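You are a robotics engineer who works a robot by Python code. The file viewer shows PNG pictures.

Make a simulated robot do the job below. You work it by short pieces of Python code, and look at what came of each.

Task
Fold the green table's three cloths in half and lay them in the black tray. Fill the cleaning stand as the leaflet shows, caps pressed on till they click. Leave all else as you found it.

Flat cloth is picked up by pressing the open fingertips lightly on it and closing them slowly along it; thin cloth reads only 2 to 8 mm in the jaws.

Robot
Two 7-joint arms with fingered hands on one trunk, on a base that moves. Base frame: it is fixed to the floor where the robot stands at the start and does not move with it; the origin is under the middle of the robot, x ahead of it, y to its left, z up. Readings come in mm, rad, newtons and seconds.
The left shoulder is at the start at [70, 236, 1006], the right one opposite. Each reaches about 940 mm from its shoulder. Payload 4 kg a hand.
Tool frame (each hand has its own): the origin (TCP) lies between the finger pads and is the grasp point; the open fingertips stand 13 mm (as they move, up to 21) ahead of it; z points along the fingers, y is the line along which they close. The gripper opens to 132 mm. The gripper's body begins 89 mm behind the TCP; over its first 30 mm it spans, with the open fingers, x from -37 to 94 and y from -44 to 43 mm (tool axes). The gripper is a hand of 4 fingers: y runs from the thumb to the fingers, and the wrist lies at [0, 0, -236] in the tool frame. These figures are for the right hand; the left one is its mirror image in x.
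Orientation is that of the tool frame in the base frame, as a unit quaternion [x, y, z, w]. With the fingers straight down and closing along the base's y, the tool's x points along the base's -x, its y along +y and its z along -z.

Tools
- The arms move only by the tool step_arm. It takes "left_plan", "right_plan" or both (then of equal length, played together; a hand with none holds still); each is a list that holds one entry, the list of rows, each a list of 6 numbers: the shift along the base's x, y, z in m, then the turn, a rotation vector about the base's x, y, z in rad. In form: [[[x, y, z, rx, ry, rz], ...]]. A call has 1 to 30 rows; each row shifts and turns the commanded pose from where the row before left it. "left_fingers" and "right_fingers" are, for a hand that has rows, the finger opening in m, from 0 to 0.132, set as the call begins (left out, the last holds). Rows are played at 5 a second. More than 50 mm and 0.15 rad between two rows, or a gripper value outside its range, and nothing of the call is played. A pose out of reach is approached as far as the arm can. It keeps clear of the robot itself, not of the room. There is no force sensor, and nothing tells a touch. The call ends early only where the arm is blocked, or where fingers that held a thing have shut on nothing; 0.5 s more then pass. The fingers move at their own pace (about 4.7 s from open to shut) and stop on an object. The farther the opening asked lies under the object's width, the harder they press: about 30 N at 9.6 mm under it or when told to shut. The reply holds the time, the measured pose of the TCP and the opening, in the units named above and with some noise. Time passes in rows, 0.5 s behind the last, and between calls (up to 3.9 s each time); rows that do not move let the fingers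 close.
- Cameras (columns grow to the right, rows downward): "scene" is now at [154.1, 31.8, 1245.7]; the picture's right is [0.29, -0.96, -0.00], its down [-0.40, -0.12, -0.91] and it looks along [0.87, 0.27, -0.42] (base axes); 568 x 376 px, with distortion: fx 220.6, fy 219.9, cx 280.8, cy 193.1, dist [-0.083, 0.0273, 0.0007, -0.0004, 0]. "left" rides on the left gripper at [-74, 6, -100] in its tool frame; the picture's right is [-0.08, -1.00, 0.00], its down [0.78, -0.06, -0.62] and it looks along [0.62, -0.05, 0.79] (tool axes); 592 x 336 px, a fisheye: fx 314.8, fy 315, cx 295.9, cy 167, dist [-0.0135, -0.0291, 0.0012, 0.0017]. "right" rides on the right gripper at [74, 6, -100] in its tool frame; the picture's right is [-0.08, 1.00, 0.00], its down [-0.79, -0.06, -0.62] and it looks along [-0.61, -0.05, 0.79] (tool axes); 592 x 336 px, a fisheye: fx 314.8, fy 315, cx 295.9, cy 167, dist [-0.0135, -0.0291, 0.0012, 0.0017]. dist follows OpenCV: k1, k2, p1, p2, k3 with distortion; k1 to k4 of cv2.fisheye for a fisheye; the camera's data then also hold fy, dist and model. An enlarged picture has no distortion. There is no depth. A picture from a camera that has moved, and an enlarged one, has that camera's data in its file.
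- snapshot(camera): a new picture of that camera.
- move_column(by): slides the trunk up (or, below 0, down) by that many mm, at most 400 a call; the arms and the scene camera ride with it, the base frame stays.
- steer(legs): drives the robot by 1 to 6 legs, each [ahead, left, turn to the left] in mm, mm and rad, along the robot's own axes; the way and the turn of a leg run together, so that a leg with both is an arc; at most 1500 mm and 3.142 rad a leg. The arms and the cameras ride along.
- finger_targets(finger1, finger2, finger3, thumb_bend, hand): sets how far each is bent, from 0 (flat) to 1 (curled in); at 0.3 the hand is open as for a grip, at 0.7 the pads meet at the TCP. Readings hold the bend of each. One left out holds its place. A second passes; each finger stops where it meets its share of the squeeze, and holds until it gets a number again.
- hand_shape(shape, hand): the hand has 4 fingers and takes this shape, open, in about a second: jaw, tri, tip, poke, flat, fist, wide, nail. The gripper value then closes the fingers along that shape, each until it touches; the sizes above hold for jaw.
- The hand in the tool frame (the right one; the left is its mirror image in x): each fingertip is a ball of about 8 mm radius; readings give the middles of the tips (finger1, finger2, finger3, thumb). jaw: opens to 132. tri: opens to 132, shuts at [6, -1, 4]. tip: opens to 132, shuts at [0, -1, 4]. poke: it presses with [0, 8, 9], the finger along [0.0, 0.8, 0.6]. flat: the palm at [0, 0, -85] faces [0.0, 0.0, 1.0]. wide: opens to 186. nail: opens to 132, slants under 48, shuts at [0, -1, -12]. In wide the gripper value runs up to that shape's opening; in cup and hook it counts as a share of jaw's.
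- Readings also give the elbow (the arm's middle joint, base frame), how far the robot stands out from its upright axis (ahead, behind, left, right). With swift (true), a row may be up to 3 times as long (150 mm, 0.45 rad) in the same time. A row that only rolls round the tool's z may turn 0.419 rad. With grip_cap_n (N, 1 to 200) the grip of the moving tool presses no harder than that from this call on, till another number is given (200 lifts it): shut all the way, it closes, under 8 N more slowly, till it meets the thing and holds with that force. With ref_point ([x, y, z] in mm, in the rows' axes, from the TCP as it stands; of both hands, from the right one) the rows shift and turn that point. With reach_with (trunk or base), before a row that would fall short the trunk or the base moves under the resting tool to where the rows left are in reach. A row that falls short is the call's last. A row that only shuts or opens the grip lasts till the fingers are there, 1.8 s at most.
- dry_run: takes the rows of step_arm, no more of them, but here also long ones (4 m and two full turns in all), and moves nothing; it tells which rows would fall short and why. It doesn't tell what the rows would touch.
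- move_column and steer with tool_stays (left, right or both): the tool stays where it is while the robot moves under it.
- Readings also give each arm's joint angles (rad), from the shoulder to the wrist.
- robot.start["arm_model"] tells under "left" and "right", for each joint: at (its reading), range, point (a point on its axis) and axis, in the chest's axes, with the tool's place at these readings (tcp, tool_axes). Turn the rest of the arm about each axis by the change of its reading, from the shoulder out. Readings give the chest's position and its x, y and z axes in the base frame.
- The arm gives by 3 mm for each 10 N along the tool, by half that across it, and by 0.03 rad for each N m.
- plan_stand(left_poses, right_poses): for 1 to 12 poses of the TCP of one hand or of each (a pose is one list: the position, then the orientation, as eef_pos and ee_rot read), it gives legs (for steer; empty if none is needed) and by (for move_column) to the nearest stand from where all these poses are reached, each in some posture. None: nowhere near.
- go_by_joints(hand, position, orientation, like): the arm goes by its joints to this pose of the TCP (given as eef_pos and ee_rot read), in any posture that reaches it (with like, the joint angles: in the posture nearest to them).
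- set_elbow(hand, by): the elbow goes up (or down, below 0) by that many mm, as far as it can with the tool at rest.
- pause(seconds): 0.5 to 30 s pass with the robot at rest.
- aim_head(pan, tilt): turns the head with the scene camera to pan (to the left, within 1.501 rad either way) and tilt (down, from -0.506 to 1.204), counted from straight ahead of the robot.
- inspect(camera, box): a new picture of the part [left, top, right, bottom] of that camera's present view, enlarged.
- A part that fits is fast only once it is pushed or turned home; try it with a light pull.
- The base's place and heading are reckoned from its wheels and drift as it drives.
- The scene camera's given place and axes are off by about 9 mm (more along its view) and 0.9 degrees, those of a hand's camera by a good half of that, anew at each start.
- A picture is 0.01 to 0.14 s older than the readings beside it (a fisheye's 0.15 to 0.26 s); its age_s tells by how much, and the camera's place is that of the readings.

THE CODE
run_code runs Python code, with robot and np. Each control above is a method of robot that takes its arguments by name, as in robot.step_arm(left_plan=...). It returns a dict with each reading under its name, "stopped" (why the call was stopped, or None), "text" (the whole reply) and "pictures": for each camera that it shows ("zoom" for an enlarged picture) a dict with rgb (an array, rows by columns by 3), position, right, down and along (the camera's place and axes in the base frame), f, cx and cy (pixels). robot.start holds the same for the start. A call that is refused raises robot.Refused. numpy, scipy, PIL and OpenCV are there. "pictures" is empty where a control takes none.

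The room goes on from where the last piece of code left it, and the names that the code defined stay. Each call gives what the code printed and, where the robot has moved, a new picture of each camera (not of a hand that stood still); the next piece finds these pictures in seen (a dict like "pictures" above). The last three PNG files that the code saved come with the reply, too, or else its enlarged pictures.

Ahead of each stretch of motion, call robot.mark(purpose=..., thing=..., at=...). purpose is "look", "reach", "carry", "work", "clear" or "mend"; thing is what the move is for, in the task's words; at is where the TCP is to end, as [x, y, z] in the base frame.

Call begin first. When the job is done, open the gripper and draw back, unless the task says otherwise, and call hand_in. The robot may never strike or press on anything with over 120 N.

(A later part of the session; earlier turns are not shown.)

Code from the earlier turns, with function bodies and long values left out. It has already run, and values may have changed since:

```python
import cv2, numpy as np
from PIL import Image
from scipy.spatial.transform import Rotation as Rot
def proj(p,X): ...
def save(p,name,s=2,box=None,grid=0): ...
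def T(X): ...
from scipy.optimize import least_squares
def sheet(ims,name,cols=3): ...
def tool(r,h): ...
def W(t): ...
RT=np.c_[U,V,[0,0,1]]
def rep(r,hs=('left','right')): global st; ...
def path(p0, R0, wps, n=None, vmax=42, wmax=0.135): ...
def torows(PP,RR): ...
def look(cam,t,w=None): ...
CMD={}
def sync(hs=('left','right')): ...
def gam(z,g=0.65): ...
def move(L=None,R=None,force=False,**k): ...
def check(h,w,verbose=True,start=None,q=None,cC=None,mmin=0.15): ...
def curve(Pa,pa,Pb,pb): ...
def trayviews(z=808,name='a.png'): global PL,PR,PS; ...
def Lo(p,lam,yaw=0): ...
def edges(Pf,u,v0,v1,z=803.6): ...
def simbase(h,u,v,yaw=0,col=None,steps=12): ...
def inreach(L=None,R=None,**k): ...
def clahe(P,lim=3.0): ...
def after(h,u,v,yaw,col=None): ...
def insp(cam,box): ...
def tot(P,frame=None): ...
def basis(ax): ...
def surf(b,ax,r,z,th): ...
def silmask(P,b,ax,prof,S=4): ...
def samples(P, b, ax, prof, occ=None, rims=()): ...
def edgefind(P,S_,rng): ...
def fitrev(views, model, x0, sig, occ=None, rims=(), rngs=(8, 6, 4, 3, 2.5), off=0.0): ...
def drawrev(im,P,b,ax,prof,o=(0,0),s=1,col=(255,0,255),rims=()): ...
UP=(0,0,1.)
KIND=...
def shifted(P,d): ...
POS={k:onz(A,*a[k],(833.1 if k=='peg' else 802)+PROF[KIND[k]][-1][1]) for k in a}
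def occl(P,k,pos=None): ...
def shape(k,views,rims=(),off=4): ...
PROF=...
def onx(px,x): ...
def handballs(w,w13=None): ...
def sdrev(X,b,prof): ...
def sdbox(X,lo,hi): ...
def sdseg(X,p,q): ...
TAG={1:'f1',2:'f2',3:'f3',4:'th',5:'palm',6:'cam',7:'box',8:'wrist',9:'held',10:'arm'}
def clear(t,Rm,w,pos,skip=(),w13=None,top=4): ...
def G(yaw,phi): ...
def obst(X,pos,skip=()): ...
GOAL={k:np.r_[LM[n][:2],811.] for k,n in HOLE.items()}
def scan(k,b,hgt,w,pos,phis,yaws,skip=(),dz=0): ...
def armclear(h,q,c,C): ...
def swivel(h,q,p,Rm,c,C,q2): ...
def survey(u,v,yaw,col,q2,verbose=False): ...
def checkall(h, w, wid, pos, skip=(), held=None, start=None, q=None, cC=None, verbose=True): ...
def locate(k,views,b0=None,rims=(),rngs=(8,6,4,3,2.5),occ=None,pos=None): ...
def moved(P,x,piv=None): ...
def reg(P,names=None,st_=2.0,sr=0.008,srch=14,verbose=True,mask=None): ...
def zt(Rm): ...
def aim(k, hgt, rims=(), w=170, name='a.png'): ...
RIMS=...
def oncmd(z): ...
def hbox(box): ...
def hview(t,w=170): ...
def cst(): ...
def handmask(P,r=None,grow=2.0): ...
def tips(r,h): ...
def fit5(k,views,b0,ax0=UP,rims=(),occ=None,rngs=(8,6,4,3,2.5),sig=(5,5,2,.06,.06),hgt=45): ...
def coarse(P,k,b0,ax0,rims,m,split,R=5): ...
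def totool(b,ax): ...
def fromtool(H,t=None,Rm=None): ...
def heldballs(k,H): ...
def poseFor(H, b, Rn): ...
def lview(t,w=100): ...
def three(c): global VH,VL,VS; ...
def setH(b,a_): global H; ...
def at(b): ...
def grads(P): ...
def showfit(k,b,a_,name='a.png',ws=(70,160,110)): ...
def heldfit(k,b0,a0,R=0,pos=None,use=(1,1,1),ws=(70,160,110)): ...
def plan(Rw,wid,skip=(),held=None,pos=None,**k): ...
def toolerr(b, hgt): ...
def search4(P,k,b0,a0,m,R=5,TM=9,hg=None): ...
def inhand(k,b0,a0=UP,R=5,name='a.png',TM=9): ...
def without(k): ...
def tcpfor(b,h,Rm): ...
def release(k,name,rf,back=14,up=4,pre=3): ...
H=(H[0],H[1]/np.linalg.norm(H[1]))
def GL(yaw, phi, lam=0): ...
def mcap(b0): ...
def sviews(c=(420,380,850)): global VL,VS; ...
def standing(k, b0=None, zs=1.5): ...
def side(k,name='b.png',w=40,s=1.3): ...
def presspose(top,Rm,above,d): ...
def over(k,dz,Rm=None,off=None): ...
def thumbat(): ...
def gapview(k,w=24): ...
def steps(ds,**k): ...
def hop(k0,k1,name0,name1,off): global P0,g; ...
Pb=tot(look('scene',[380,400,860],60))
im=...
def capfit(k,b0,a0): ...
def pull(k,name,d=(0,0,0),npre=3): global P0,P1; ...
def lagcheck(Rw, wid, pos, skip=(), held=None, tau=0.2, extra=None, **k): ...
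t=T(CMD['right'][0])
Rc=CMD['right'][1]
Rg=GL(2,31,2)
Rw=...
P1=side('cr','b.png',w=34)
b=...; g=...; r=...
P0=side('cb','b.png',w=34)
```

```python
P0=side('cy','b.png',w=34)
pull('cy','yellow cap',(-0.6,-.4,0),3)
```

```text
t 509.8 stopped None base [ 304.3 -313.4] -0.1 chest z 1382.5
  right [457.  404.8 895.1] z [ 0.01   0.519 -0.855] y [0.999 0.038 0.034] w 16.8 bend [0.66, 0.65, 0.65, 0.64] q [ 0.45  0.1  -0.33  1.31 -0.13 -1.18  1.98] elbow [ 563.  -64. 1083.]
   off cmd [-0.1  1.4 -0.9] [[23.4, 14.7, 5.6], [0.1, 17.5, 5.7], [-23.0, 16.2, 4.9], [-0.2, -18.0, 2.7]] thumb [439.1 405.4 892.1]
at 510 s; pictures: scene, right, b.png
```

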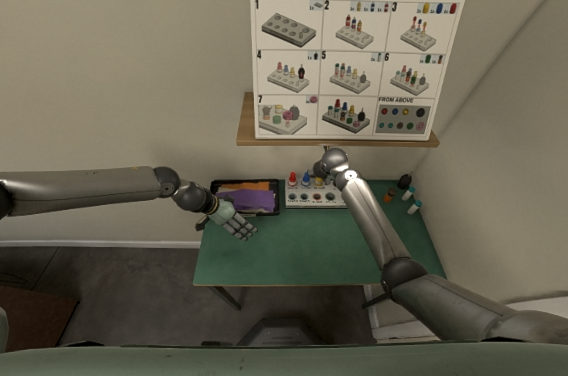

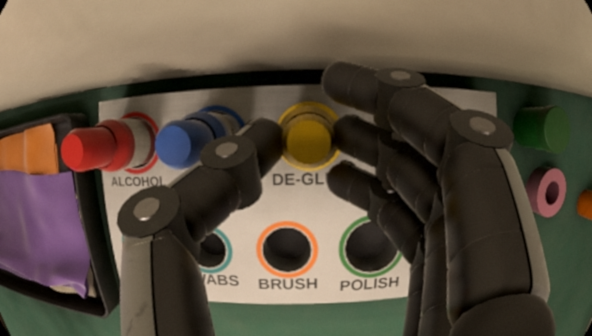

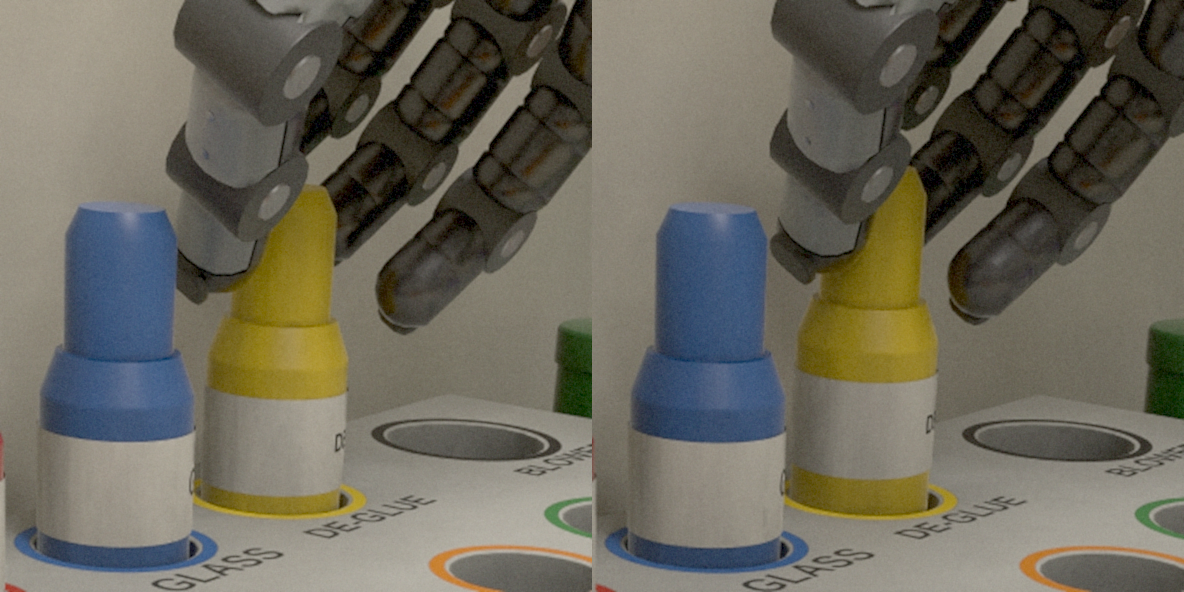

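```python
r=steps([(0,0,-3),(0,0,-2.5)])
robot.mark(purpose='clear',thing='yellow cap',at=list(CMD['right'][0]+[0,0,25]))
r=steps([(0,0,0)],right_fingers=.030,grip_cap_n=200)
P=robot.inspect(camera='scene',box=[250,40,452,146])['pictures']['zoom'];save(P['rgb'],'a.png',2.4)
P=tot(look('scene',[770,350,830],75));save(gam(P,.6),'b.png',2)
for hg in (76,80,84):
    print('blo h',hg);scan('blo',POS['blo'],hg,20,POS,(25,30,35,40,45),range(-70,1,10))
    scan('blo',GOAL['blo'],hg,8,POS,(30,35,40,45),range(-50,21,10))
```

```text
t 510.7 stopped None base [ 304.3 -313.4] -0.1 chest z 1382.5
  right [457.  404.8 890.9] z [ 0.008  0.52  -0.854] y [0.999 0.038 0.033] w 16.0 bend [0.66, 0.65, 0.66, 0.65] q [ 0.45  0.1  -0.34  1.3  -0.13 -1.17  1.98] elbow [ 563.  -64. 1083.]
   off cmd [-0.2  1.4  0.4] [[22.8, 14.3, 5.5], [0.0, 17.0, 4.7], [-23.2, 15.3, 5.3], [-0.2, -18.0, 2.7]] thumb [439.  405.4 887.9]
t 512.1 stopped None base [ 304.3 -313.4] -0.1 chest z 1382.5
  right [456.7 405.1 890.2] z [ 0.01   0.519 -0.855] y [0.999 0.038 0.034] w 29.0 bend [0.61, 0.61, 0.61, 0.62] q [ 0.45  0.1  -0.34  1.3  -0.13 -1.17  1.98] elbow [ 563.  -64. 1083.]
   off cmd [-0.4  1.7 -0.3] [[23.2, 23.3, 5.0], [-0.5, 22.8, 5.4], [-23.6, 22.4, 4.8], [0.0, -24.0, 3.6]] thumb [432.8 406.1 886.3]
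blo h 76
   phi 25 -70:-12back/th -60:-5back/th -50:3back/th -40:0side/f1 -30:-4side/f1 -20:-7side/f1 -10:-9side/f1 0:-12side/wrist
   phi 30 -70:-10back/th -60:-3back/th -50:6back/th -40:3side/f1 -30:-2side/f1 -20:-5side/f1 -10:-8side/f1 0:-12side/wrist
   phi 35 -70:-9back/th -60:-1back/th -50:5sw2/f3 -40:6sw2/f3 -30:1side/f1 -20:-4side/f1 -10:-7side/f1 0:-12side/wrist
   phi 40 -70:-8back/th -60:1back/th -50:3sw2/f3 -40:3sw2/f3 -30:3side/f1 -20:-2side/f1 -10:-6side/f1 0:-12side/wrist
   phi 45 -70:-7back/th -60:2back/th -50:1sw2/f3 -40:1sw2/f3 -30:4sw2/f3 -20:-0side/f1 -10:-6side/f1 0:-12side/wrist
   phi 30 -50:16back/th -40:22back/cam -30:20back/cam -20:19back/cam -10:18back/cam 0:17back/cam 10:17back/cam 20:17back/cam
   phi 35 -50:19back/th -40:23cy/th -30:23cy/th -20:25cy/th -10:24back/f1 0:22back/f1 10:20back/f1 20:20back/f1
   phi 40 -50:21back/th -40:20cy/th -30:20cy/th -20:23cy/th -10:25back/f1 0:23back/f1 10:22back/f1 20:21back/f1
   phi 45 -50:18cy/th -40:16cy/th -30:18cy/th -20:22cy/th -10:26back/f1 0:24back/f1 10:23back/f1 20:22back/f1
blo h 80
   phi 25 -70:-12back/th -60:-5back/th -50:3back/th -40:0side/f1 -30:-4side/f1 -20:-7side/f1 -10:-9side/f1 0:-12side/wrist
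   phi 30 -70:-10back/th -60:-3back/th -50:6back/th -40:3side/f1 -30:-2side/f1 -20:-5side/f1 -10:-8side/f1 0:-12side/wrist
   phi 35 -70:-9back/th -60:-1back/th -50:8sw2/f3 -40:6side/f1 -30:1side/f1 -20:-4side/f1 -10:-7side/f1 0:-12side/wrist
   phi 40 -70:-8back/th -60:1back/th -50:6sw2/f3 -40:6sw2/f3 -30:3side/f1 -20:-2side/f1 -10:-6side/f1 0:-12side/wrist
   phi 45 -70:-7back/th -60:2back/th -50:4sw2/f3 -40:4sw2/f3 -30:6side/f1 -20:-0side/f1 -10:-6side/f1 0:-12side/wrist
   phi 30 -50:16back/th -40:22back/cam -30:20back/cam -20:19back/cam -10:18back/cam 0:17back/cam 10:17back/cam 20:17back/cam
   phi 35 -50:19back/th -40:26cy/th -30:26cy/th -20:26back/f1 -10:24back/f1 0:22back/f1 10:20back/f1 20:20back/f1
   phi 40 -50:21back/th -40:23cy/th -30:23cy/th -20:26cy/th -10:25back/f1 0:23back/f1 10:22back/f1 20:21back/f1
   phi 45 -50:22cy/th -40:20cy/th -30:21cy/th -20:24cy/th -10:26back/f1 0:24back/f1 10:23back/f1 20:22back/f1
blo h 84
   phi 25 -70:-12back/th -60:-5back/th -50:3back/th -40:0side/f1 -30:-4side/f1 -20:-7side/f1 -10:-9side/f1 0:-12side/wrist
   phi 30 -70:-10back/th -60:-3back/th -50:6back/th -40:3side/f1 -30:-2side/f1 -20:-5side/f1 -10:-8side/f1 0:-12side/wrist
   phi 35 -70:-9back/th -60:-1back/th -50:8back/th -40:6side/f1 -30:1side/f1 -20:-4side/f1 -10:-7side/f1 0:-12side/wrist
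   phi 40 -70:-8back/th -60:1back/th -50:9sw2/f3 -40:9side/f1 -30:3side/f1 -20:-2side/f1 -10:-6side/f1 0:-12side/wrist
   phi 45 -70:-7back/th -60:2back/th -50:7sw2/f3 -40:7sw2/f3 -30:6side/f1 -20:-0side/f1 -10:-6side/f1 0:-12side/wrist
   phi 30 -50:16back/th -40:22back/cam -30:20back/cam -20:19back/cam -10:18back/cam 0:17back/cam 10:17back/cam 20:17back/cam
   phi 35 -50:19back/th -40:28back/th -30:29cy/th -20:26back/f1 -10:24back/f1 0:22back/f1 10:20back/f1 20:20back/f1
   phi 40 -50:21back/th -40:26cy/th -30:26cy/th -20:28back/f1 -10:25back/f1 0:23back/f1 10:22back/f1 20:21back/f1
   phi 45 -50:23back/th -40:23cy/th -30:24cy/th -20:27cy/th -10:26back/f1 0:24back/f1 10:23back/f1 20:22back/f1
at 512 s; pictures: scene, right, a.png, b.png
```

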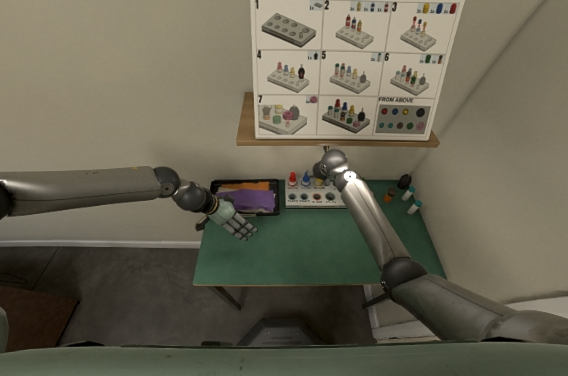

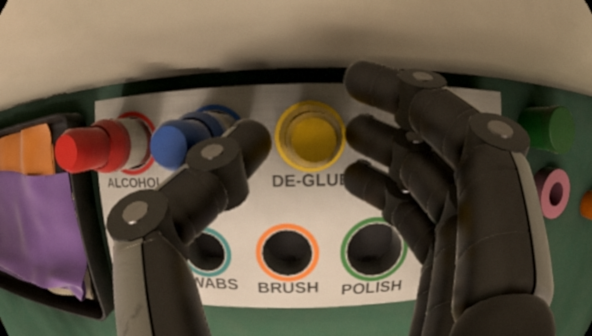

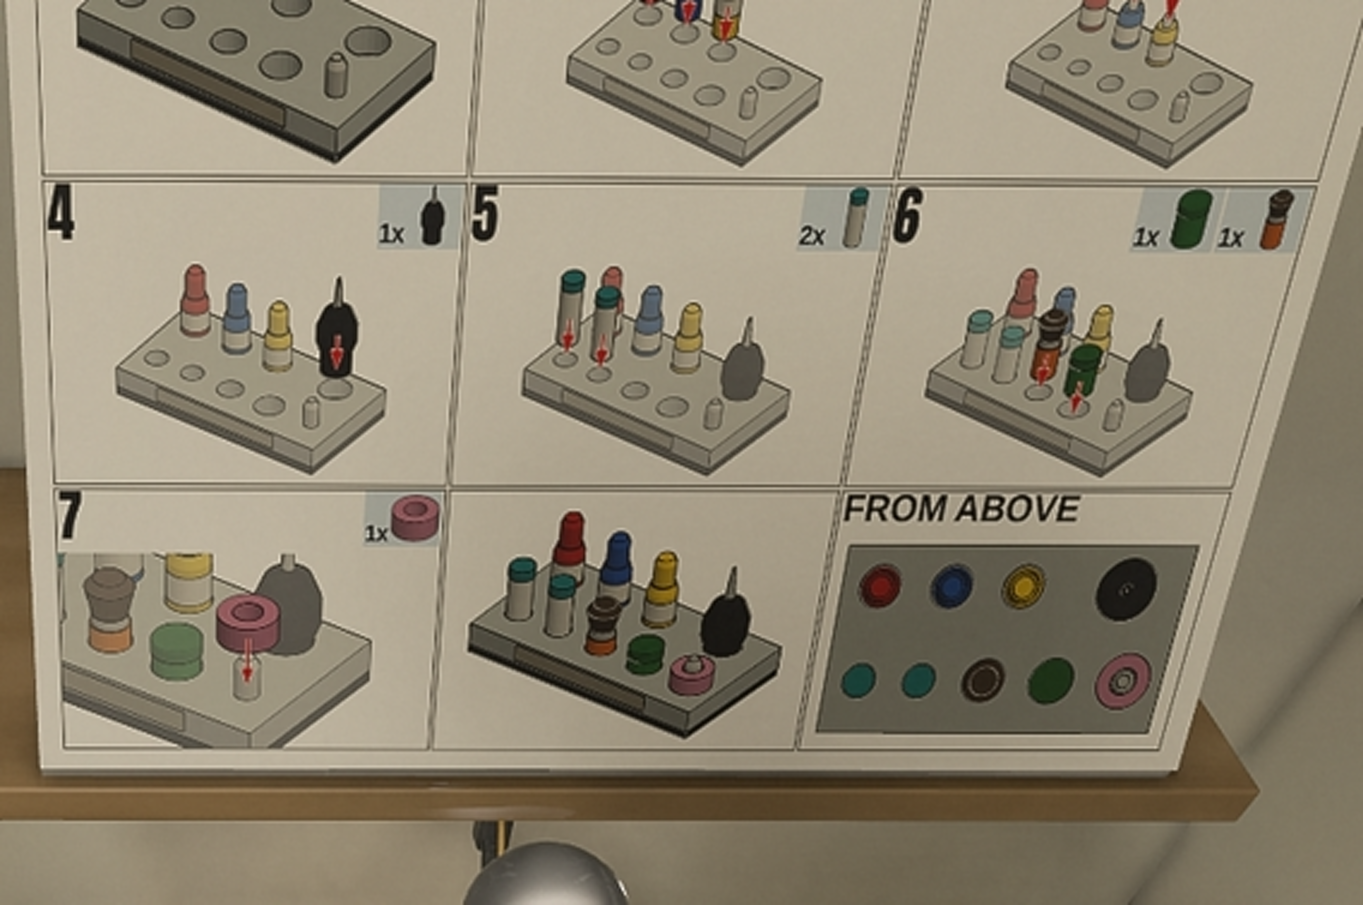

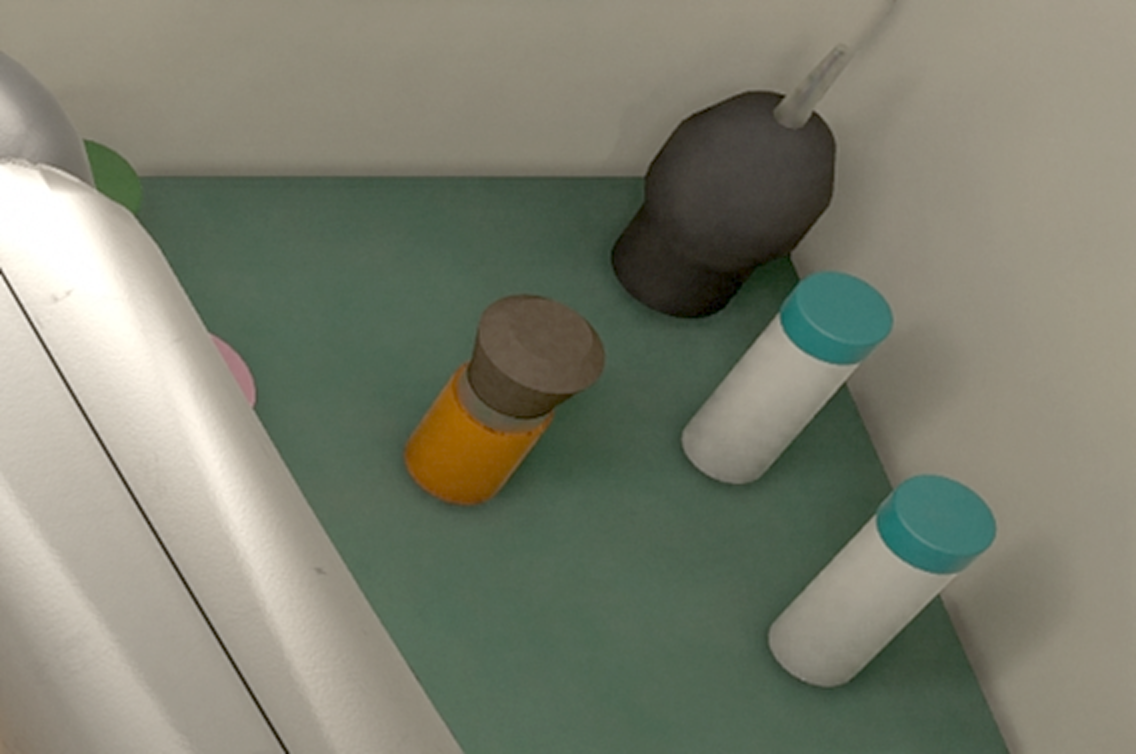

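```python
def selfclear(k,b,hgt,Rm,w,w13):
    S=handballs(w,w13);X=S[:,:3]@(RT.T@Rm).T+tcpfor(b,hgt,Rm)-b;pr=np.array(PROF[KIND[k]],float)
    pp=np.vstack([np.linspace(a,c,25) for a,c in zip(pr,pr[1:])]+[np.linspace(pr[-1],[0,pr[-1,1]],10)])
    d=np.linalg.norm(np.c_[np.hypot(X[:,0],X[:,1]),X[:,2]][:,None]-pp[None],axis=2).min(1)-S[:,3]
    return {TAG[t_]:round(float(d[S[:,4]==t_].min()),1) for t_ in (1,2,3,4,5)}
for phi in (25,30,35):
    for hg in (80,83,86): print(phi,hg,selfclear('blo',POS['blo'],hg,G(-46,phi),7,2),[(float(a),b_,c) for a,b_,c in clear(tcpfor(POS['blo'],hg,G(-46,phi)),G(-46,phi),18,POS,('blo',),top=3)])
```

```text
25 80 {'f1': 10.4, 'f2': -2.2, 'f3': -1.7, 'th': 1.4, 'palm': 68.9} [(3.5, 'side', 'f1'), (6.2, 'back', 'cam'), (12.3, 'sw2', 'f3')]
25 83 {'f1': 10.7, 'f2': -1.9, 'f3': -0.3, 'th': 1.7, 'palm': 71.5} [(3.5, 'side', 'f1'), (6.2, 'back', 'cam'), (14.3, 'sw2', 'f3')]
25 86 {'f1': 11.0, 'f2': -1.6, 'f3': 1.9, 'th': 2.0, 'palm': 74.1} [(3.5, 'side', 'f1'), (6.2, 'back', 'cam'), (16.2, 'sw2', 'f3')]
30 80 {'f1': 9.3, 'f2': -2.2, 'f3': -3.3, 'th': 1.4, 'palm': 70.1} [(6.9, 'side', 'f1'), (9.7, 'back', 'th'), (10.4, 'sw2', 'f3')]
30 83 {'f1': 9.6, 'f2': -1.9, 'f3': -2.0, 'th': 1.7, 'palm': 72.5} [(6.9, 'side', 'f1'), (9.7, 'back', 'th'), (12.4, 'sw2', 'f3')]
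30 86 {'f1': 9.9, 'f2': -1.6, 'f3': -0.0, 'th': 2.0, 'palm': 74.9} [(6.9, 'side', 'f1'), (9.7, 'back', 'th'), (14.7, 'sw2', 'f3')]
35 80 {'f1': 8.1, 'f2': -2.2, 'f3': -4.9, 'th': 1.4, 'palm': 71.1} [(8.2, 'sw2', 'f3'), (9.2, 'side', 'f1'), (12.3, 'back', 'th')]
35 83 {'f1': 8.4, 'f2': -1.9, 'f3': -3.7, 'th': 1.7, 'palm': 73.7} [(9.2, 'side', 'f1'), (10.6, 'sw2', 'f3'), (12.3, 'back', 'th')]
35 86 {'f1': 8.7, 'f2': -1.6, 'f3': -2.0, 'th': 2.0, 'palm': 75.9} [(9.2, 'side', 'f1'), (12.3, 'back', 'th'), (12.7, 'sw2', 'f3')]
at 512 s; pictures: none, as the robot has not moved
```

```python
HB=82
for yw in (-42,-46,-50):
    Rq=G(yw,35);print(yw,selfclear('blo',POS['blo'],HB,Rq,7,23),[(float(a),b_,c) for a,b_,c in clear(tcpfor(POS['blo'],HB,Rq),Rq,23,POS,('blo',),top=3)])
t=T(CMD['right'][0]);Rc=CMD['right'][1];Rg=G(-46,35);g=tcpfor(POS['blo'],HB,Rg);ap=-zt(Rg)
Rw=[(t+[0,-7,14],Rc),(t+[4,-20,28],GL(1,33,2)),(t+[45,-42,32],GL(-3,35,1)),((660,355,925),G(-28,36)),(g+62*ap+[-22,-2,-8],G(-44,35.5)),(g+28*ap,Rg)]
ok,cl=plan(Rw,30,vmax=36);cl=lagcheck(Rw,30,POS,vmax=36)
checkall('right',[(g,Rg)],23,POS,start=(W(Rw[-1][0]),Rg))
```

```text
-42 {'f1': 15.3, 'f2': -2.0, 'f3': 1.1, 'th': 1.6, 'palm': 72.9} [(6.8, 'side', 'f1'), (9.4, 'sw2', 'f3'), (15.2, 'back', 'th')]
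-46 {'f1': 15.3, 'f2': -2.0, 'f3': 1.1, 'th': 1.6, 'palm': 72.9} [(7.9, 'side', 'f1'), (9.0, 'sw2', 'f3'), (11.5, 'back', 'th')]
-50 {'f1': 15.3, 'f2': -2.0, 'f3': 1.1, 'th': 1.6, 'palm': 72.9} [(7.6, 'back', 'th'), (8.7, 'side', 'f1'), (9.0, 'sw2', 'f3')]
right OK shelf gap 67, wall gap 133, err 0.0, margin 0.50 (j2) end [ 0.54  0.37 -0.08  1.06  0.13 -1.14  2.21] marg 0.77 elbow [ 662.  -47. 1119.] j5 [ 704.  231. 1099.]
  clear [(3.1, 'cy', 'f2', [457, 402, 893]), (7.4, 'cb', 'th', [457, 403, 890]), (9.8, 'yel', 'f2', [457, 403, 890]), (10.4, 'shelf', 'wrist', [782, 385, 930]), (14.7, 'blue', 'th', [457, 403, 890])]
every row is in reach
  lagged 13 rows [(3.3, 'cy', 'f2', 0), (7.5, 'cb', 'th', 0), (9.9, 'yel', 'f2', 0), (11.7, 'shelf', 'wrist', 10), (14.6, 'blo', 'f1', 13)]
  clear [(1.1, 'blo', 'f3', [831, 412, 888]), (7.9, 'side', 'f1', [831, 412, 888]), (9.0, 'sw2', 'f3', [831, 412, 888]), (11.5, 'back', 'th', [831, 412, 888]), (34.9, 'shelf', 'wrist', [820, 401, 911])]
at 512 s; pictures: scene
```

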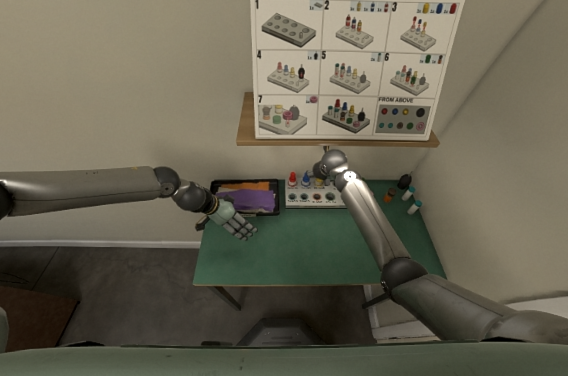

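```python
def segrows(segs):
    s=CMD['right'];P_=[np.array(s[0])];R_=[s[1]]
    for w,k in segs:
        PP,RR=path(*s,[(W(t),Rm) for t,Rm in w],**k);RR=RR.as_matrix();P_+=list(PP[1:]);R_+=list(RR[1:]);s=(PP[-1],RR[-1])
    return np.array(P_),Rot.from_matrix(np.array(R_))
def flowcheck(segs,wid,pos,skip=(),held=None):
    PP,RR=segrows(segs);S=handballs(wid)
    if held is not None: S=np.r_[S,held]
    X0=np.array([S[:,:3]@(RT.T@Rm).T+T(p) for p,Rm in zip(PP,RR.as_matrix())]);X0=np.concatenate([X0]+[X0[-1:]]*3);best={}
    for tau in (.001,.2):
        X=X0[0].copy()
        for i in range(len(X0)-1):
            for s in np.arange(1,7)/6:
                X+=(X0[i]+s*(X0[i+1]-X0[i])-X)*(1-np.exp(-.2/6/tau))
                for o,d in obst(X,pos,skip).items():
                    d=d-S[:,3];j=d.argmin()
                    if o not in best or d[j]<best[o][0]: best[o]=(round(float(d[j]),1),o,TAG[int(S[j,4])],i)
    o=sorted(best.values())[:6];ok=check('right',[x for w,k in segs for x in w])
    tx=robot.dry_run(right_plan=[torows(PP,RR)])['text'];print('  ',len(PP)-1,'rows',o,tx.split('\n')[0]);return (ok and 'every row is in reach' in tx),o[0][0]
def flow(segs,rf=None,cap=None,pre=0,post=0):
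    PP,RR=segrows(segs);kw={}
    if rf is not None: kw['right_fingers']=rf/1000
    if cap is not None: kw['grip_cap_n']=cap
    r=robot.step_arm(right_plan=[[[0.]*6]*pre+torows(PP,RR)+[[0.]*6]*post],**kw);CMD['right']=(PP[-1],RR[-1].as_matrix());rep(r,('right',))
    p,Rm=tool(r,'right');off=T(p)-T(PP[-1]);print('   off cmd',off.round(1),'rot',np.degrees(RT.T@Rot.from_matrix(Rm@CMD['right'][1].T).as_rotvec()).round(2),r['right_fingertips'])
    if r['stopped']: sync(['right'])
    return np.linalg.norm(off)<3 and not r['stopped']
segs=[(Rw[:2],dict(n=2)),(Rw[2:5],dict(vmax=42)),(Rw[5:],dict(n=3))]
ok,cl=flowcheck(segs,30,POS)
if ok and cl>3:
    robot.mark(purpose='reach',thing='blower',at=list(W(g)))
    ok=flow(segs,post=1)
    b=aim('blo',70,RIMS['blo'],w=220,name='a.png')
```

```text
right OK shelf gap 67, wall gap 133, err 0.0, margin 0.50 (j2) end [ 0.54  0.37 -0.08  1.06  0.13 -1.14  2.21] marg 0.77 elbow [ 662.  -47. 1119.] j5 [ 704.  231. 1099.]
   14 rows [(3.3, 'cy', 'f2', 0), (7.6, 'cb', 'th', 0), (9.9, 'yel', 'f2', 0), (10.4, 'shelf', 'wrist', 10), (14.7, 'blo', 'f1', 14), (15.0, 'blue', 'th', 0)] every row is in reach
t 516.0 stopped None base [ 304.3 -313.4] -0.1 chest z 1382.9
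  right [819.3 401.8 909.9] z [ 0.408  0.402 -0.82 ] y [ 0.699 -0.715 -0.003] w 29.4 bend [0.61, 0.61, 0.61, 0.61] q [ 0.52  0.37 -0.07  1.08  0.12 -1.14  2.21] elbow [ 662.  -51. 1118.]
   off cmd [-0.3  1.  -0.7] rot [0.04 0.18 0.34] [[23.2, 23.3, 5.0], [-0.5, 22.8, 5.4], [-23.6, 22.4, 4.8], [-0.2, -25.6, 4.1]]
blo seen at [836.6 410.  801.7] shift [ 2.3 -2.5 -0.3] res 0.32
at 516 s; pictures: scene, right, a.png
```

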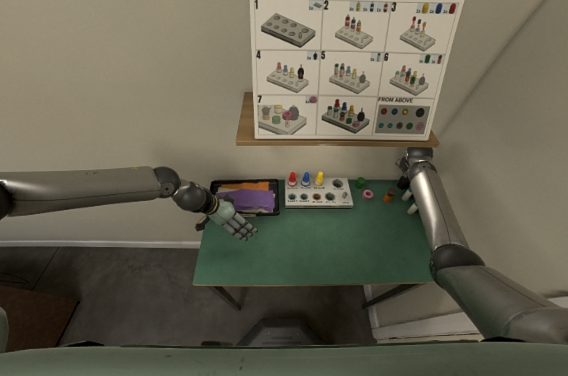

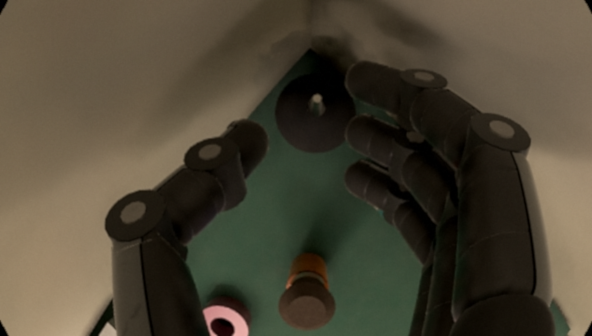

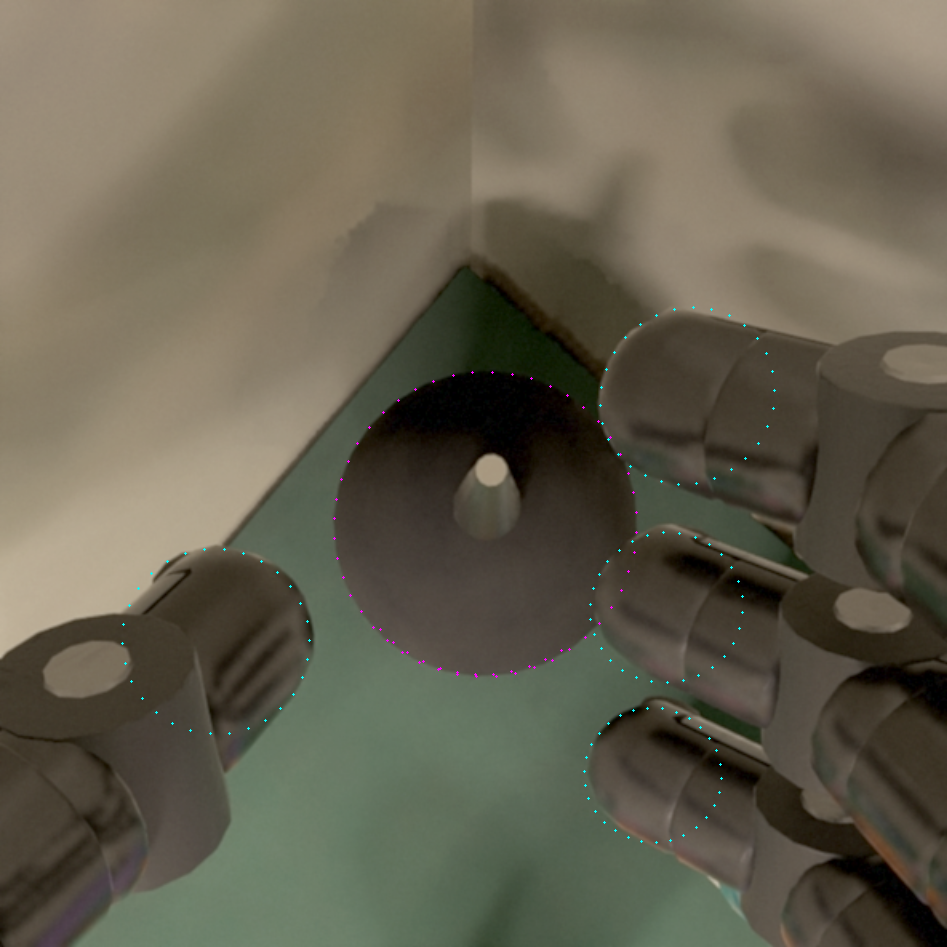

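```python
g=tcpfor(np.r_[b[:2],801.],HB,Rg)
segs=[([(g+12*ap,Rg),(g,Rg)],dict(n=3))]
ok=flow(segs,rf=23,post=1)
b=aim('blo',70,RIMS['blo'],w=170,name='a.png');d=toolerr(np.r_[b[:2],801.],HB)
```

```text
t 517.1 stopped None base [ 304.3 -313.4] -0.1 chest z 1382.9
  right [832.8 410.7 886.3] z [ 0.408  0.402 -0.82 ] y [ 0.699 -0.715 -0.003] w 21.6 bend [0.63, 0.63, 0.63, 0.63] q [ 0.58  0.36 -0.06  0.92  0.11 -1.03  2.2 ] elbow [ 660.  -36. 1128.]
   off cmd [-0.7  1.2 -0.4] rot [0.04 0.18 0.34] [[23.0, 19.8, 5.6], [-1.3, 19.1, 5.3], [-23.0, 20.5, 5.4], [-0.5, -20.6, 4.7]]
blo seen at [837.4 409.8 801.2] shift [ 3.1 -2.7 -0.8] res 0.24
needed shift [ 0.86 -0.22  0.  ] along closing line 0.75
at 517 s; pictures: scene, right, a.png
```

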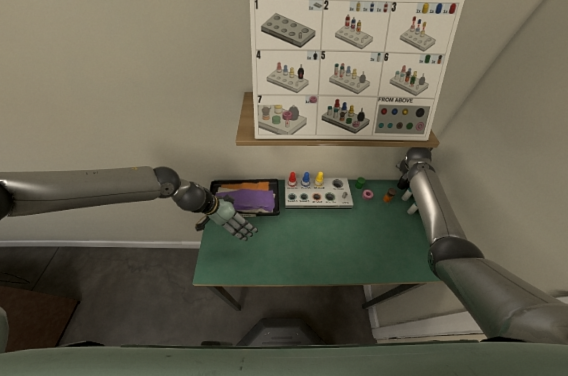

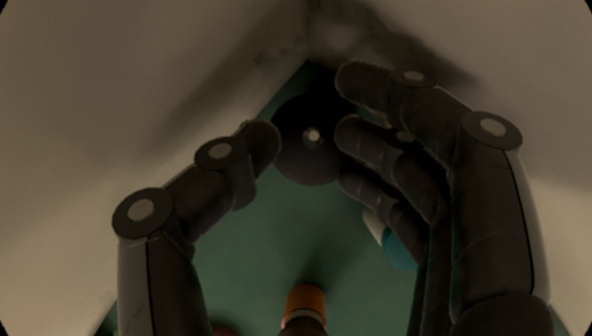

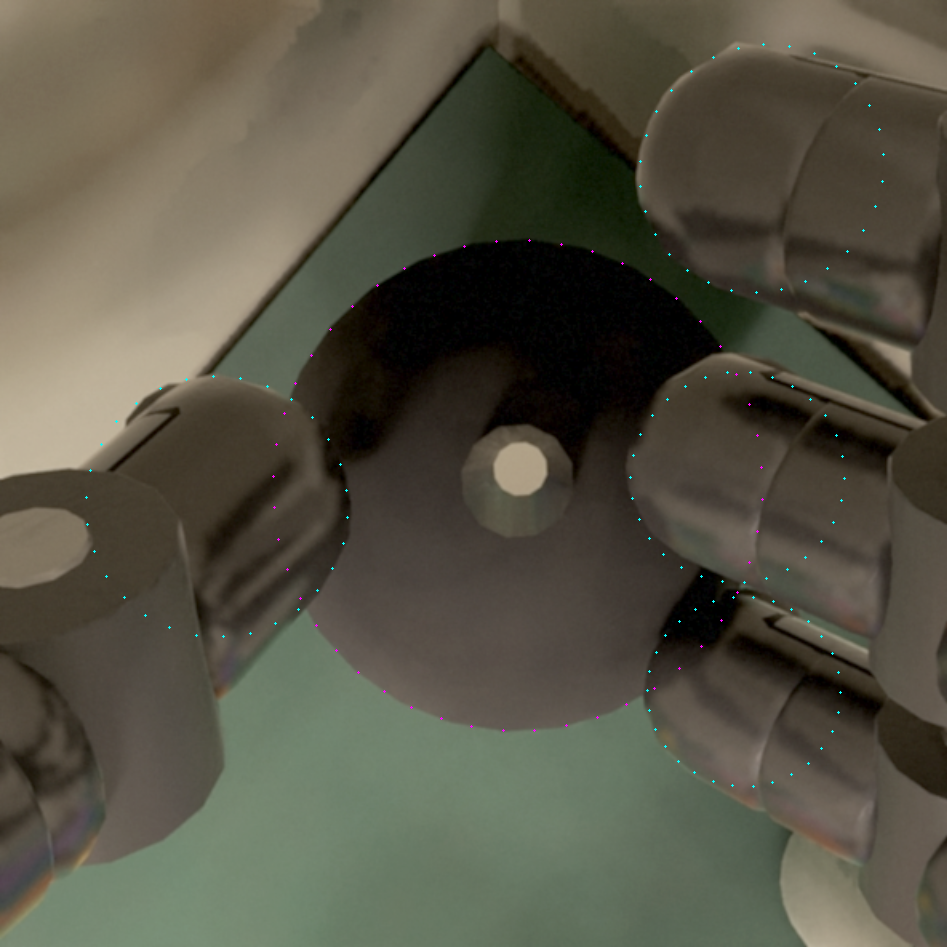

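```python
r=steps([(1.4,-.7,0)])
r=robot.finger_targets(finger2=.70,thumb_bend=.695,hand='right');rep(r,('right',));print(r['right_fingertips'])
P=hview(np.r_[b[:2],870],170);save(gam(P,.6),'a.png',1.6)
```

```text
t 517.6 stopped None base [ 304.3 -313.4] -0.1 chest z 1382.9
  right [833.8 410.2 886.2] z [ 0.407  0.402 -0.82 ] y [ 0.7   -0.714 -0.002] w 21.6 bend [0.63, 0.63, 0.63, 0.63] q [ 0.58  0.36 -0.06  0.92  0.11 -1.03  2.2 ] elbow [ 660.  -38. 1128.]
   off cmd [-1.1  1.4 -0.5] [[23.0, 19.8, 5.6], [-1.3, 19.1, 5.3], [-24.0, 19.6, 4.8], [-0.5, -20.6, 4.7]] thumb [821.  426.5 882.1]
t 518.9 stopped None base [ 304.3 -313.4] -0.1 chest z 1383.1
  right [835.1 410.5 888. ] z [ 0.414  0.401 -0.817] y [ 0.698 -0.716  0.003] w 23.1 bend [0.63, 0.68, 0.63, 0.69] q [ 0.58  0.36 -0.07  0.92  0.11 -1.03  2.2 ] elbow [ 661.  -35. 1129.]
[[23.0, 19.8, 5.6], [0.1, 10.6, 6.3], [-24.0, 19.6, 4.8], [0.1, -11.2, 3.8]]
at 519 s; pictures: scene, a.png
```

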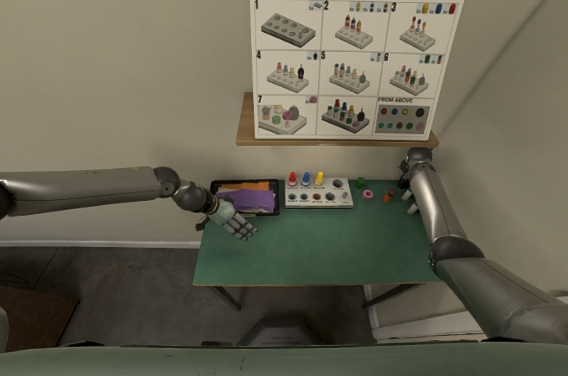

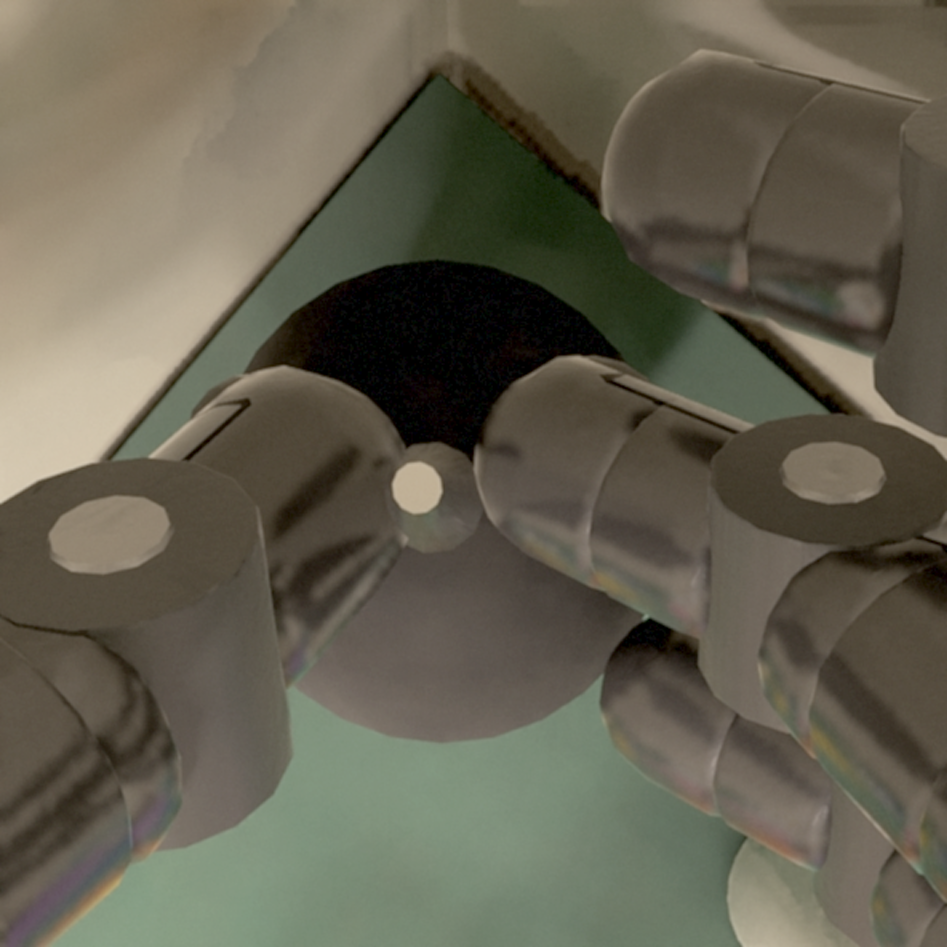

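```python
setH(np.r_[b[:2],799.7],UP)
t1,R1=poseFor(H,GOAL['blo']+[1.5,-.7,28],G(-8,35))
robot.mark(purpose='carry',thing='blower',at=list(W(t1-[0,0,28])))
r=steps([(0,0,5),(-2,-.5,9)])
bb,ax=inhand('blo',*fromtool(H),name='a.png',TM=6,R=3)
P=hview(bb+[0,0,70],170);save(gam(P,.6),'b.png',1.2)
```

```text
t 519.9 stopped None base [ 304.3 -313.4] -0.1 chest z 1382.8
  right [832.6 409.4 900.5] z [ 0.41   0.4   -0.819] y [ 0.698 -0.716 -0.   ] w 21.2 bend [0.63, 0.68, 0.63, 0.69] q [ 0.57  0.36 -0.06  0.98  0.11 -1.08  2.19] elbow [ 661.  -40. 1126.]
   off cmd [-0.3  1.1 -0.2] [[23.0, 19.8, 5.6], [0.1, 10.6, 6.3], [-24.0, 19.6, 4.8], [0.2, -8.6, 2.1]] thumb [827.5 416.5 898.9]
blo in hand [832.9 407.5 813.7] tilt [-0. -0.] 0.5
at 520 s; pictures: scene, right, a.png, b.png
```

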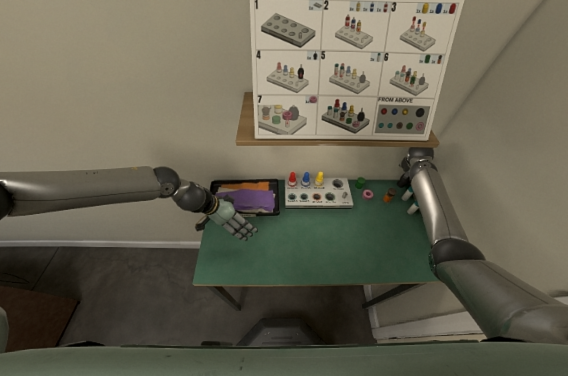

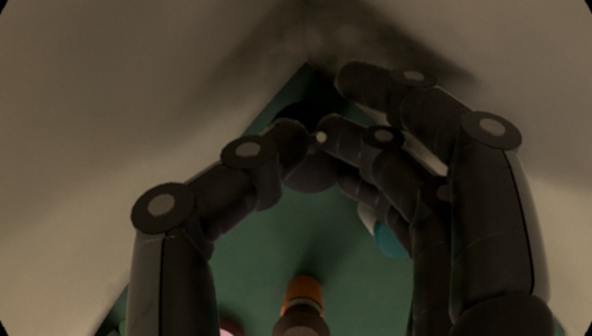

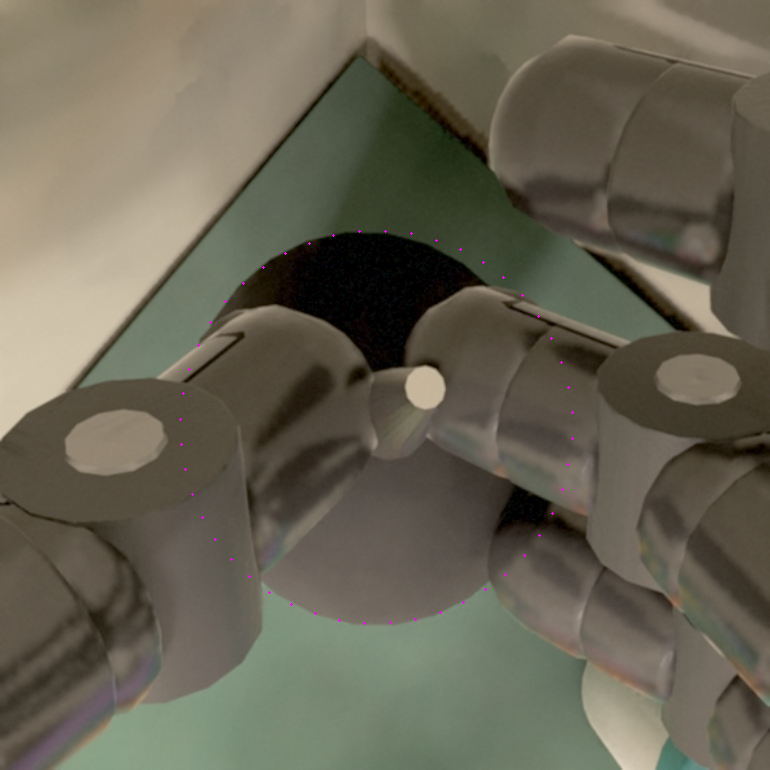

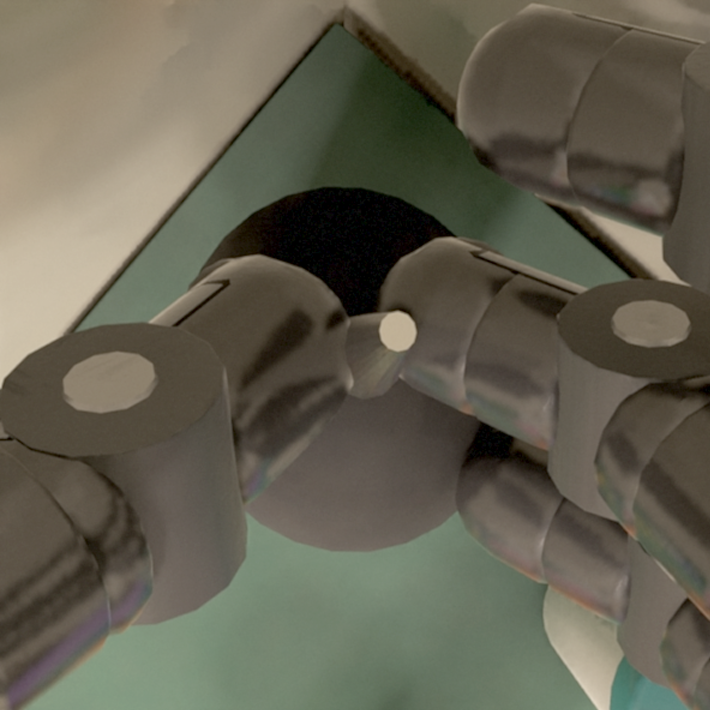

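```python
PROF['blo'][-1]=(1.65,106);RIMS['blo']=[(6,'top')]
def blofit(b0,a0,name='a.png'):
    P=hview(b0+70*a0,170);im=P['rgb'].astype(float).mean(2);u,v=proj(P,b0+106*a0)[0].astype(int)
    sub=cv2.GaussianBlur(im,(0,0),3)[v-70:v+70,u-70:u+70];m=(sub>.5*(sub.max()+np.median(sub))).astype(np.uint8);n_,lab,stt,cen=cv2.connectedComponentsWithStats(m);j=lab.flat[sub.argmax()];px=cen[j]+[u-70,v-70]
    pr=PROF['blo'];mh=handmask(P,grow=2)
    def model(x): a2=np.array([x[3],x[4],1.]);a2/=np.linalg.norm(a2);return x[:3]-45*a2,a2,pr
    x=np.r_[b0+45*a0,a0[:2]/a0[2]];x0=x.copy();prn=np.array(pr,float)
    for rng in (14,10,6,4):
        bb,aa,_=model(x);S_=samples(P,bb,aa,pr,mh,());S_=S_[S_[:,0]<4];E,w=edgefind(P,S_,rng)
        def f(y):
            bb,aa,_=model(y);i=S_[:,0].astype(int);rz=prn[i]+S_[:,1:2]*(prn[i+1]-prn[i]);e=w*((proj(P,surf(bb,aa,rz[:,0],rz[:,1],S_[:,2]))-E)*S_[:,3:5]).sum(1)
            return np.r_[np.sign(e)*np.sqrt(np.log1p((e/max(1,rng/3))**2)),2*(proj(P,bb+106*aa)[0]-px),(y[2]-x0[2])/.7]
        x=least_squares(f,x,x_scale=[1,1,1,.02,.02]).x
    bb,aa,_=model(x);print('blower',bb.round(1),'tilt',np.degrees(aa[:2]).round(1),'tip px',px.round(1),stt[j,4],len(S_))
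    o=cv2.resize(gam(P,.6),None,fx=1.3,fy=1.3);drawrev(o,P,bb,aa,pr,s=1.3,rims=RIMS['blo']);Image.fromarray(o).save(name);return bb,aa
bb,ax=blofit(bb,UP)
Pb=tot(look('scene',bb+[0,0,40],50));im=cv2.resize(gam(Pb,.5),None,fx=1.6,fy=1.6);drawrev(im,Pb,bb+[-3,2.7,1],ax,PROF['blo'],s=1.6);Image.fromarray(im).save('b.png')
```

```text
Traceback (most recent call last):
  File "code320", line 16, in <module>
    bb,ax=blofit(bb,UP)
          ~~~~~~^^^^^^^
  File "code320", line 3, in blofit
    P=hview(b0+70*a0,170);im=P['rgb'].astype(float).mean(2);u,v=proj(P,b0+106*a0)[0].astype(int)
            ~~^~~~~~
ValueError: operands could not be broadcast together with shapes (3,) (210,)
at 520 s; pictures: none, as the robot has not moved
```

```python
bb,ax=blofit(bb,np.array(UP,float))
Pb=tot(look('scene',bb+[0,0,40],50));im=cv2.resize(gam(Pb,.5),None,fx=1.6,fy=1.6);drawrev(im,Pb,bb+[-3,2.7,1],ax,PROF['blo'],s=1.6);Image.fromarray(im).save('b.png')
```

```text
blower [827.6 409.2 813.8] tilt [ 5.5 -1.5] tip px [330.8 276.3] 792 18
at 520 s; pictures: a.png, b.png
```

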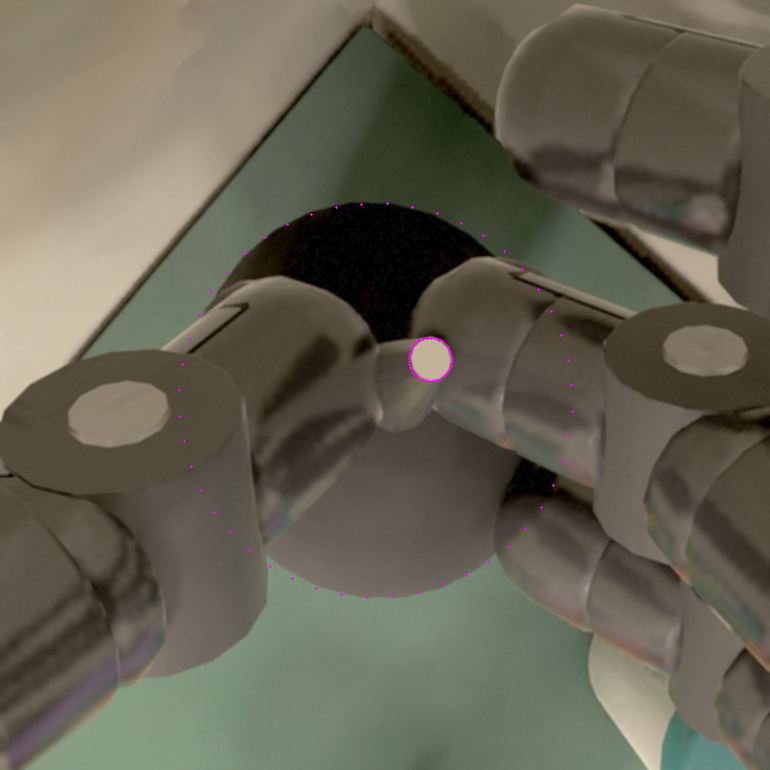

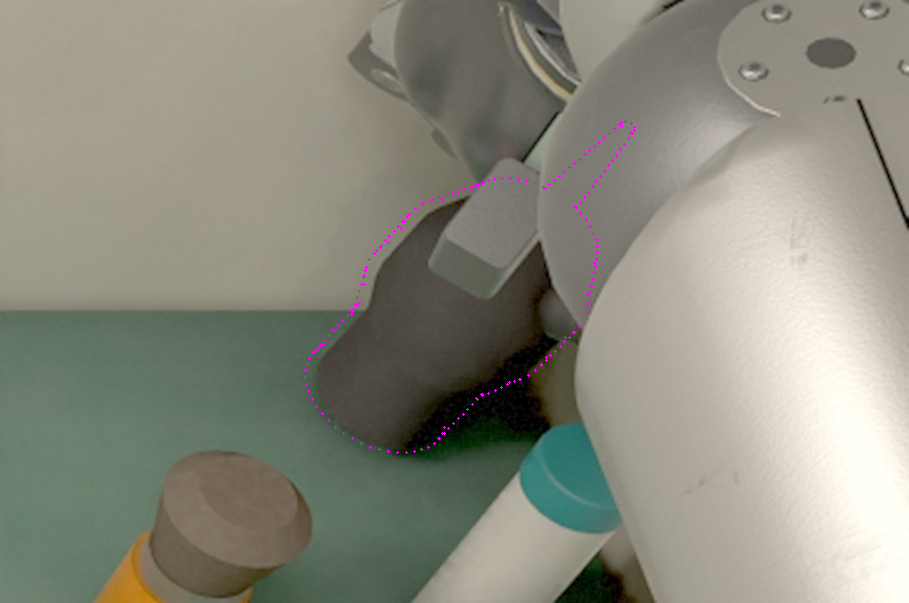

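```python
setH(bb,ax);pos=without('blo')
t1,R1=poseFor(H,GOAL['blo']+[1.5,-.9,28],G(-10,35))
Rw=[poseFor(H,(812,406,838),G(-45,35)),poseFor(H,(770,402,853),G(-40,35)),poseFor(H,(650,400,855),G(-24,35)),poseFor(H,(575,402,850),G(-13,35)),(t1,R1)]
print([w[0].round() for w in Rw])
segs=[(Rw[:1],dict(n=2)),(Rw[1:4],dict(vmax=34)),(Rw[4:],dict(n=3))]
ok,cl=flowcheck(segs,12,pos,skip=('table',),held=heldballs('blo',H))
```

```text
[array([809., 407., 925.]), array([767., 403., 940.]), array([647., 400., 942.]), array([572., 401., 937.]), array([537., 402., 926.])]
right OK shelf gap 62, wall gap 120, err 0.1, margin 0.65 (j2) end [ 0.42  0.25 -0.44  1.44  0.09 -1.2   2.05] marg 0.65 elbow [ 613.  -76. 1084.] j5 [ 518.  189. 1097.]
   14 rows [(4.0, 'bracket', 'wrist', 3), (5.5, 'shelf', 'wrist', 7), (5.9, 'stand', 'held', 16), (7.9, 'pol', 'held', 9), (9.4, 'side', 'f1', 0), (17.1, 'back', 'th', 0)] every row is in reach
at 520 s; pictures: scene
```

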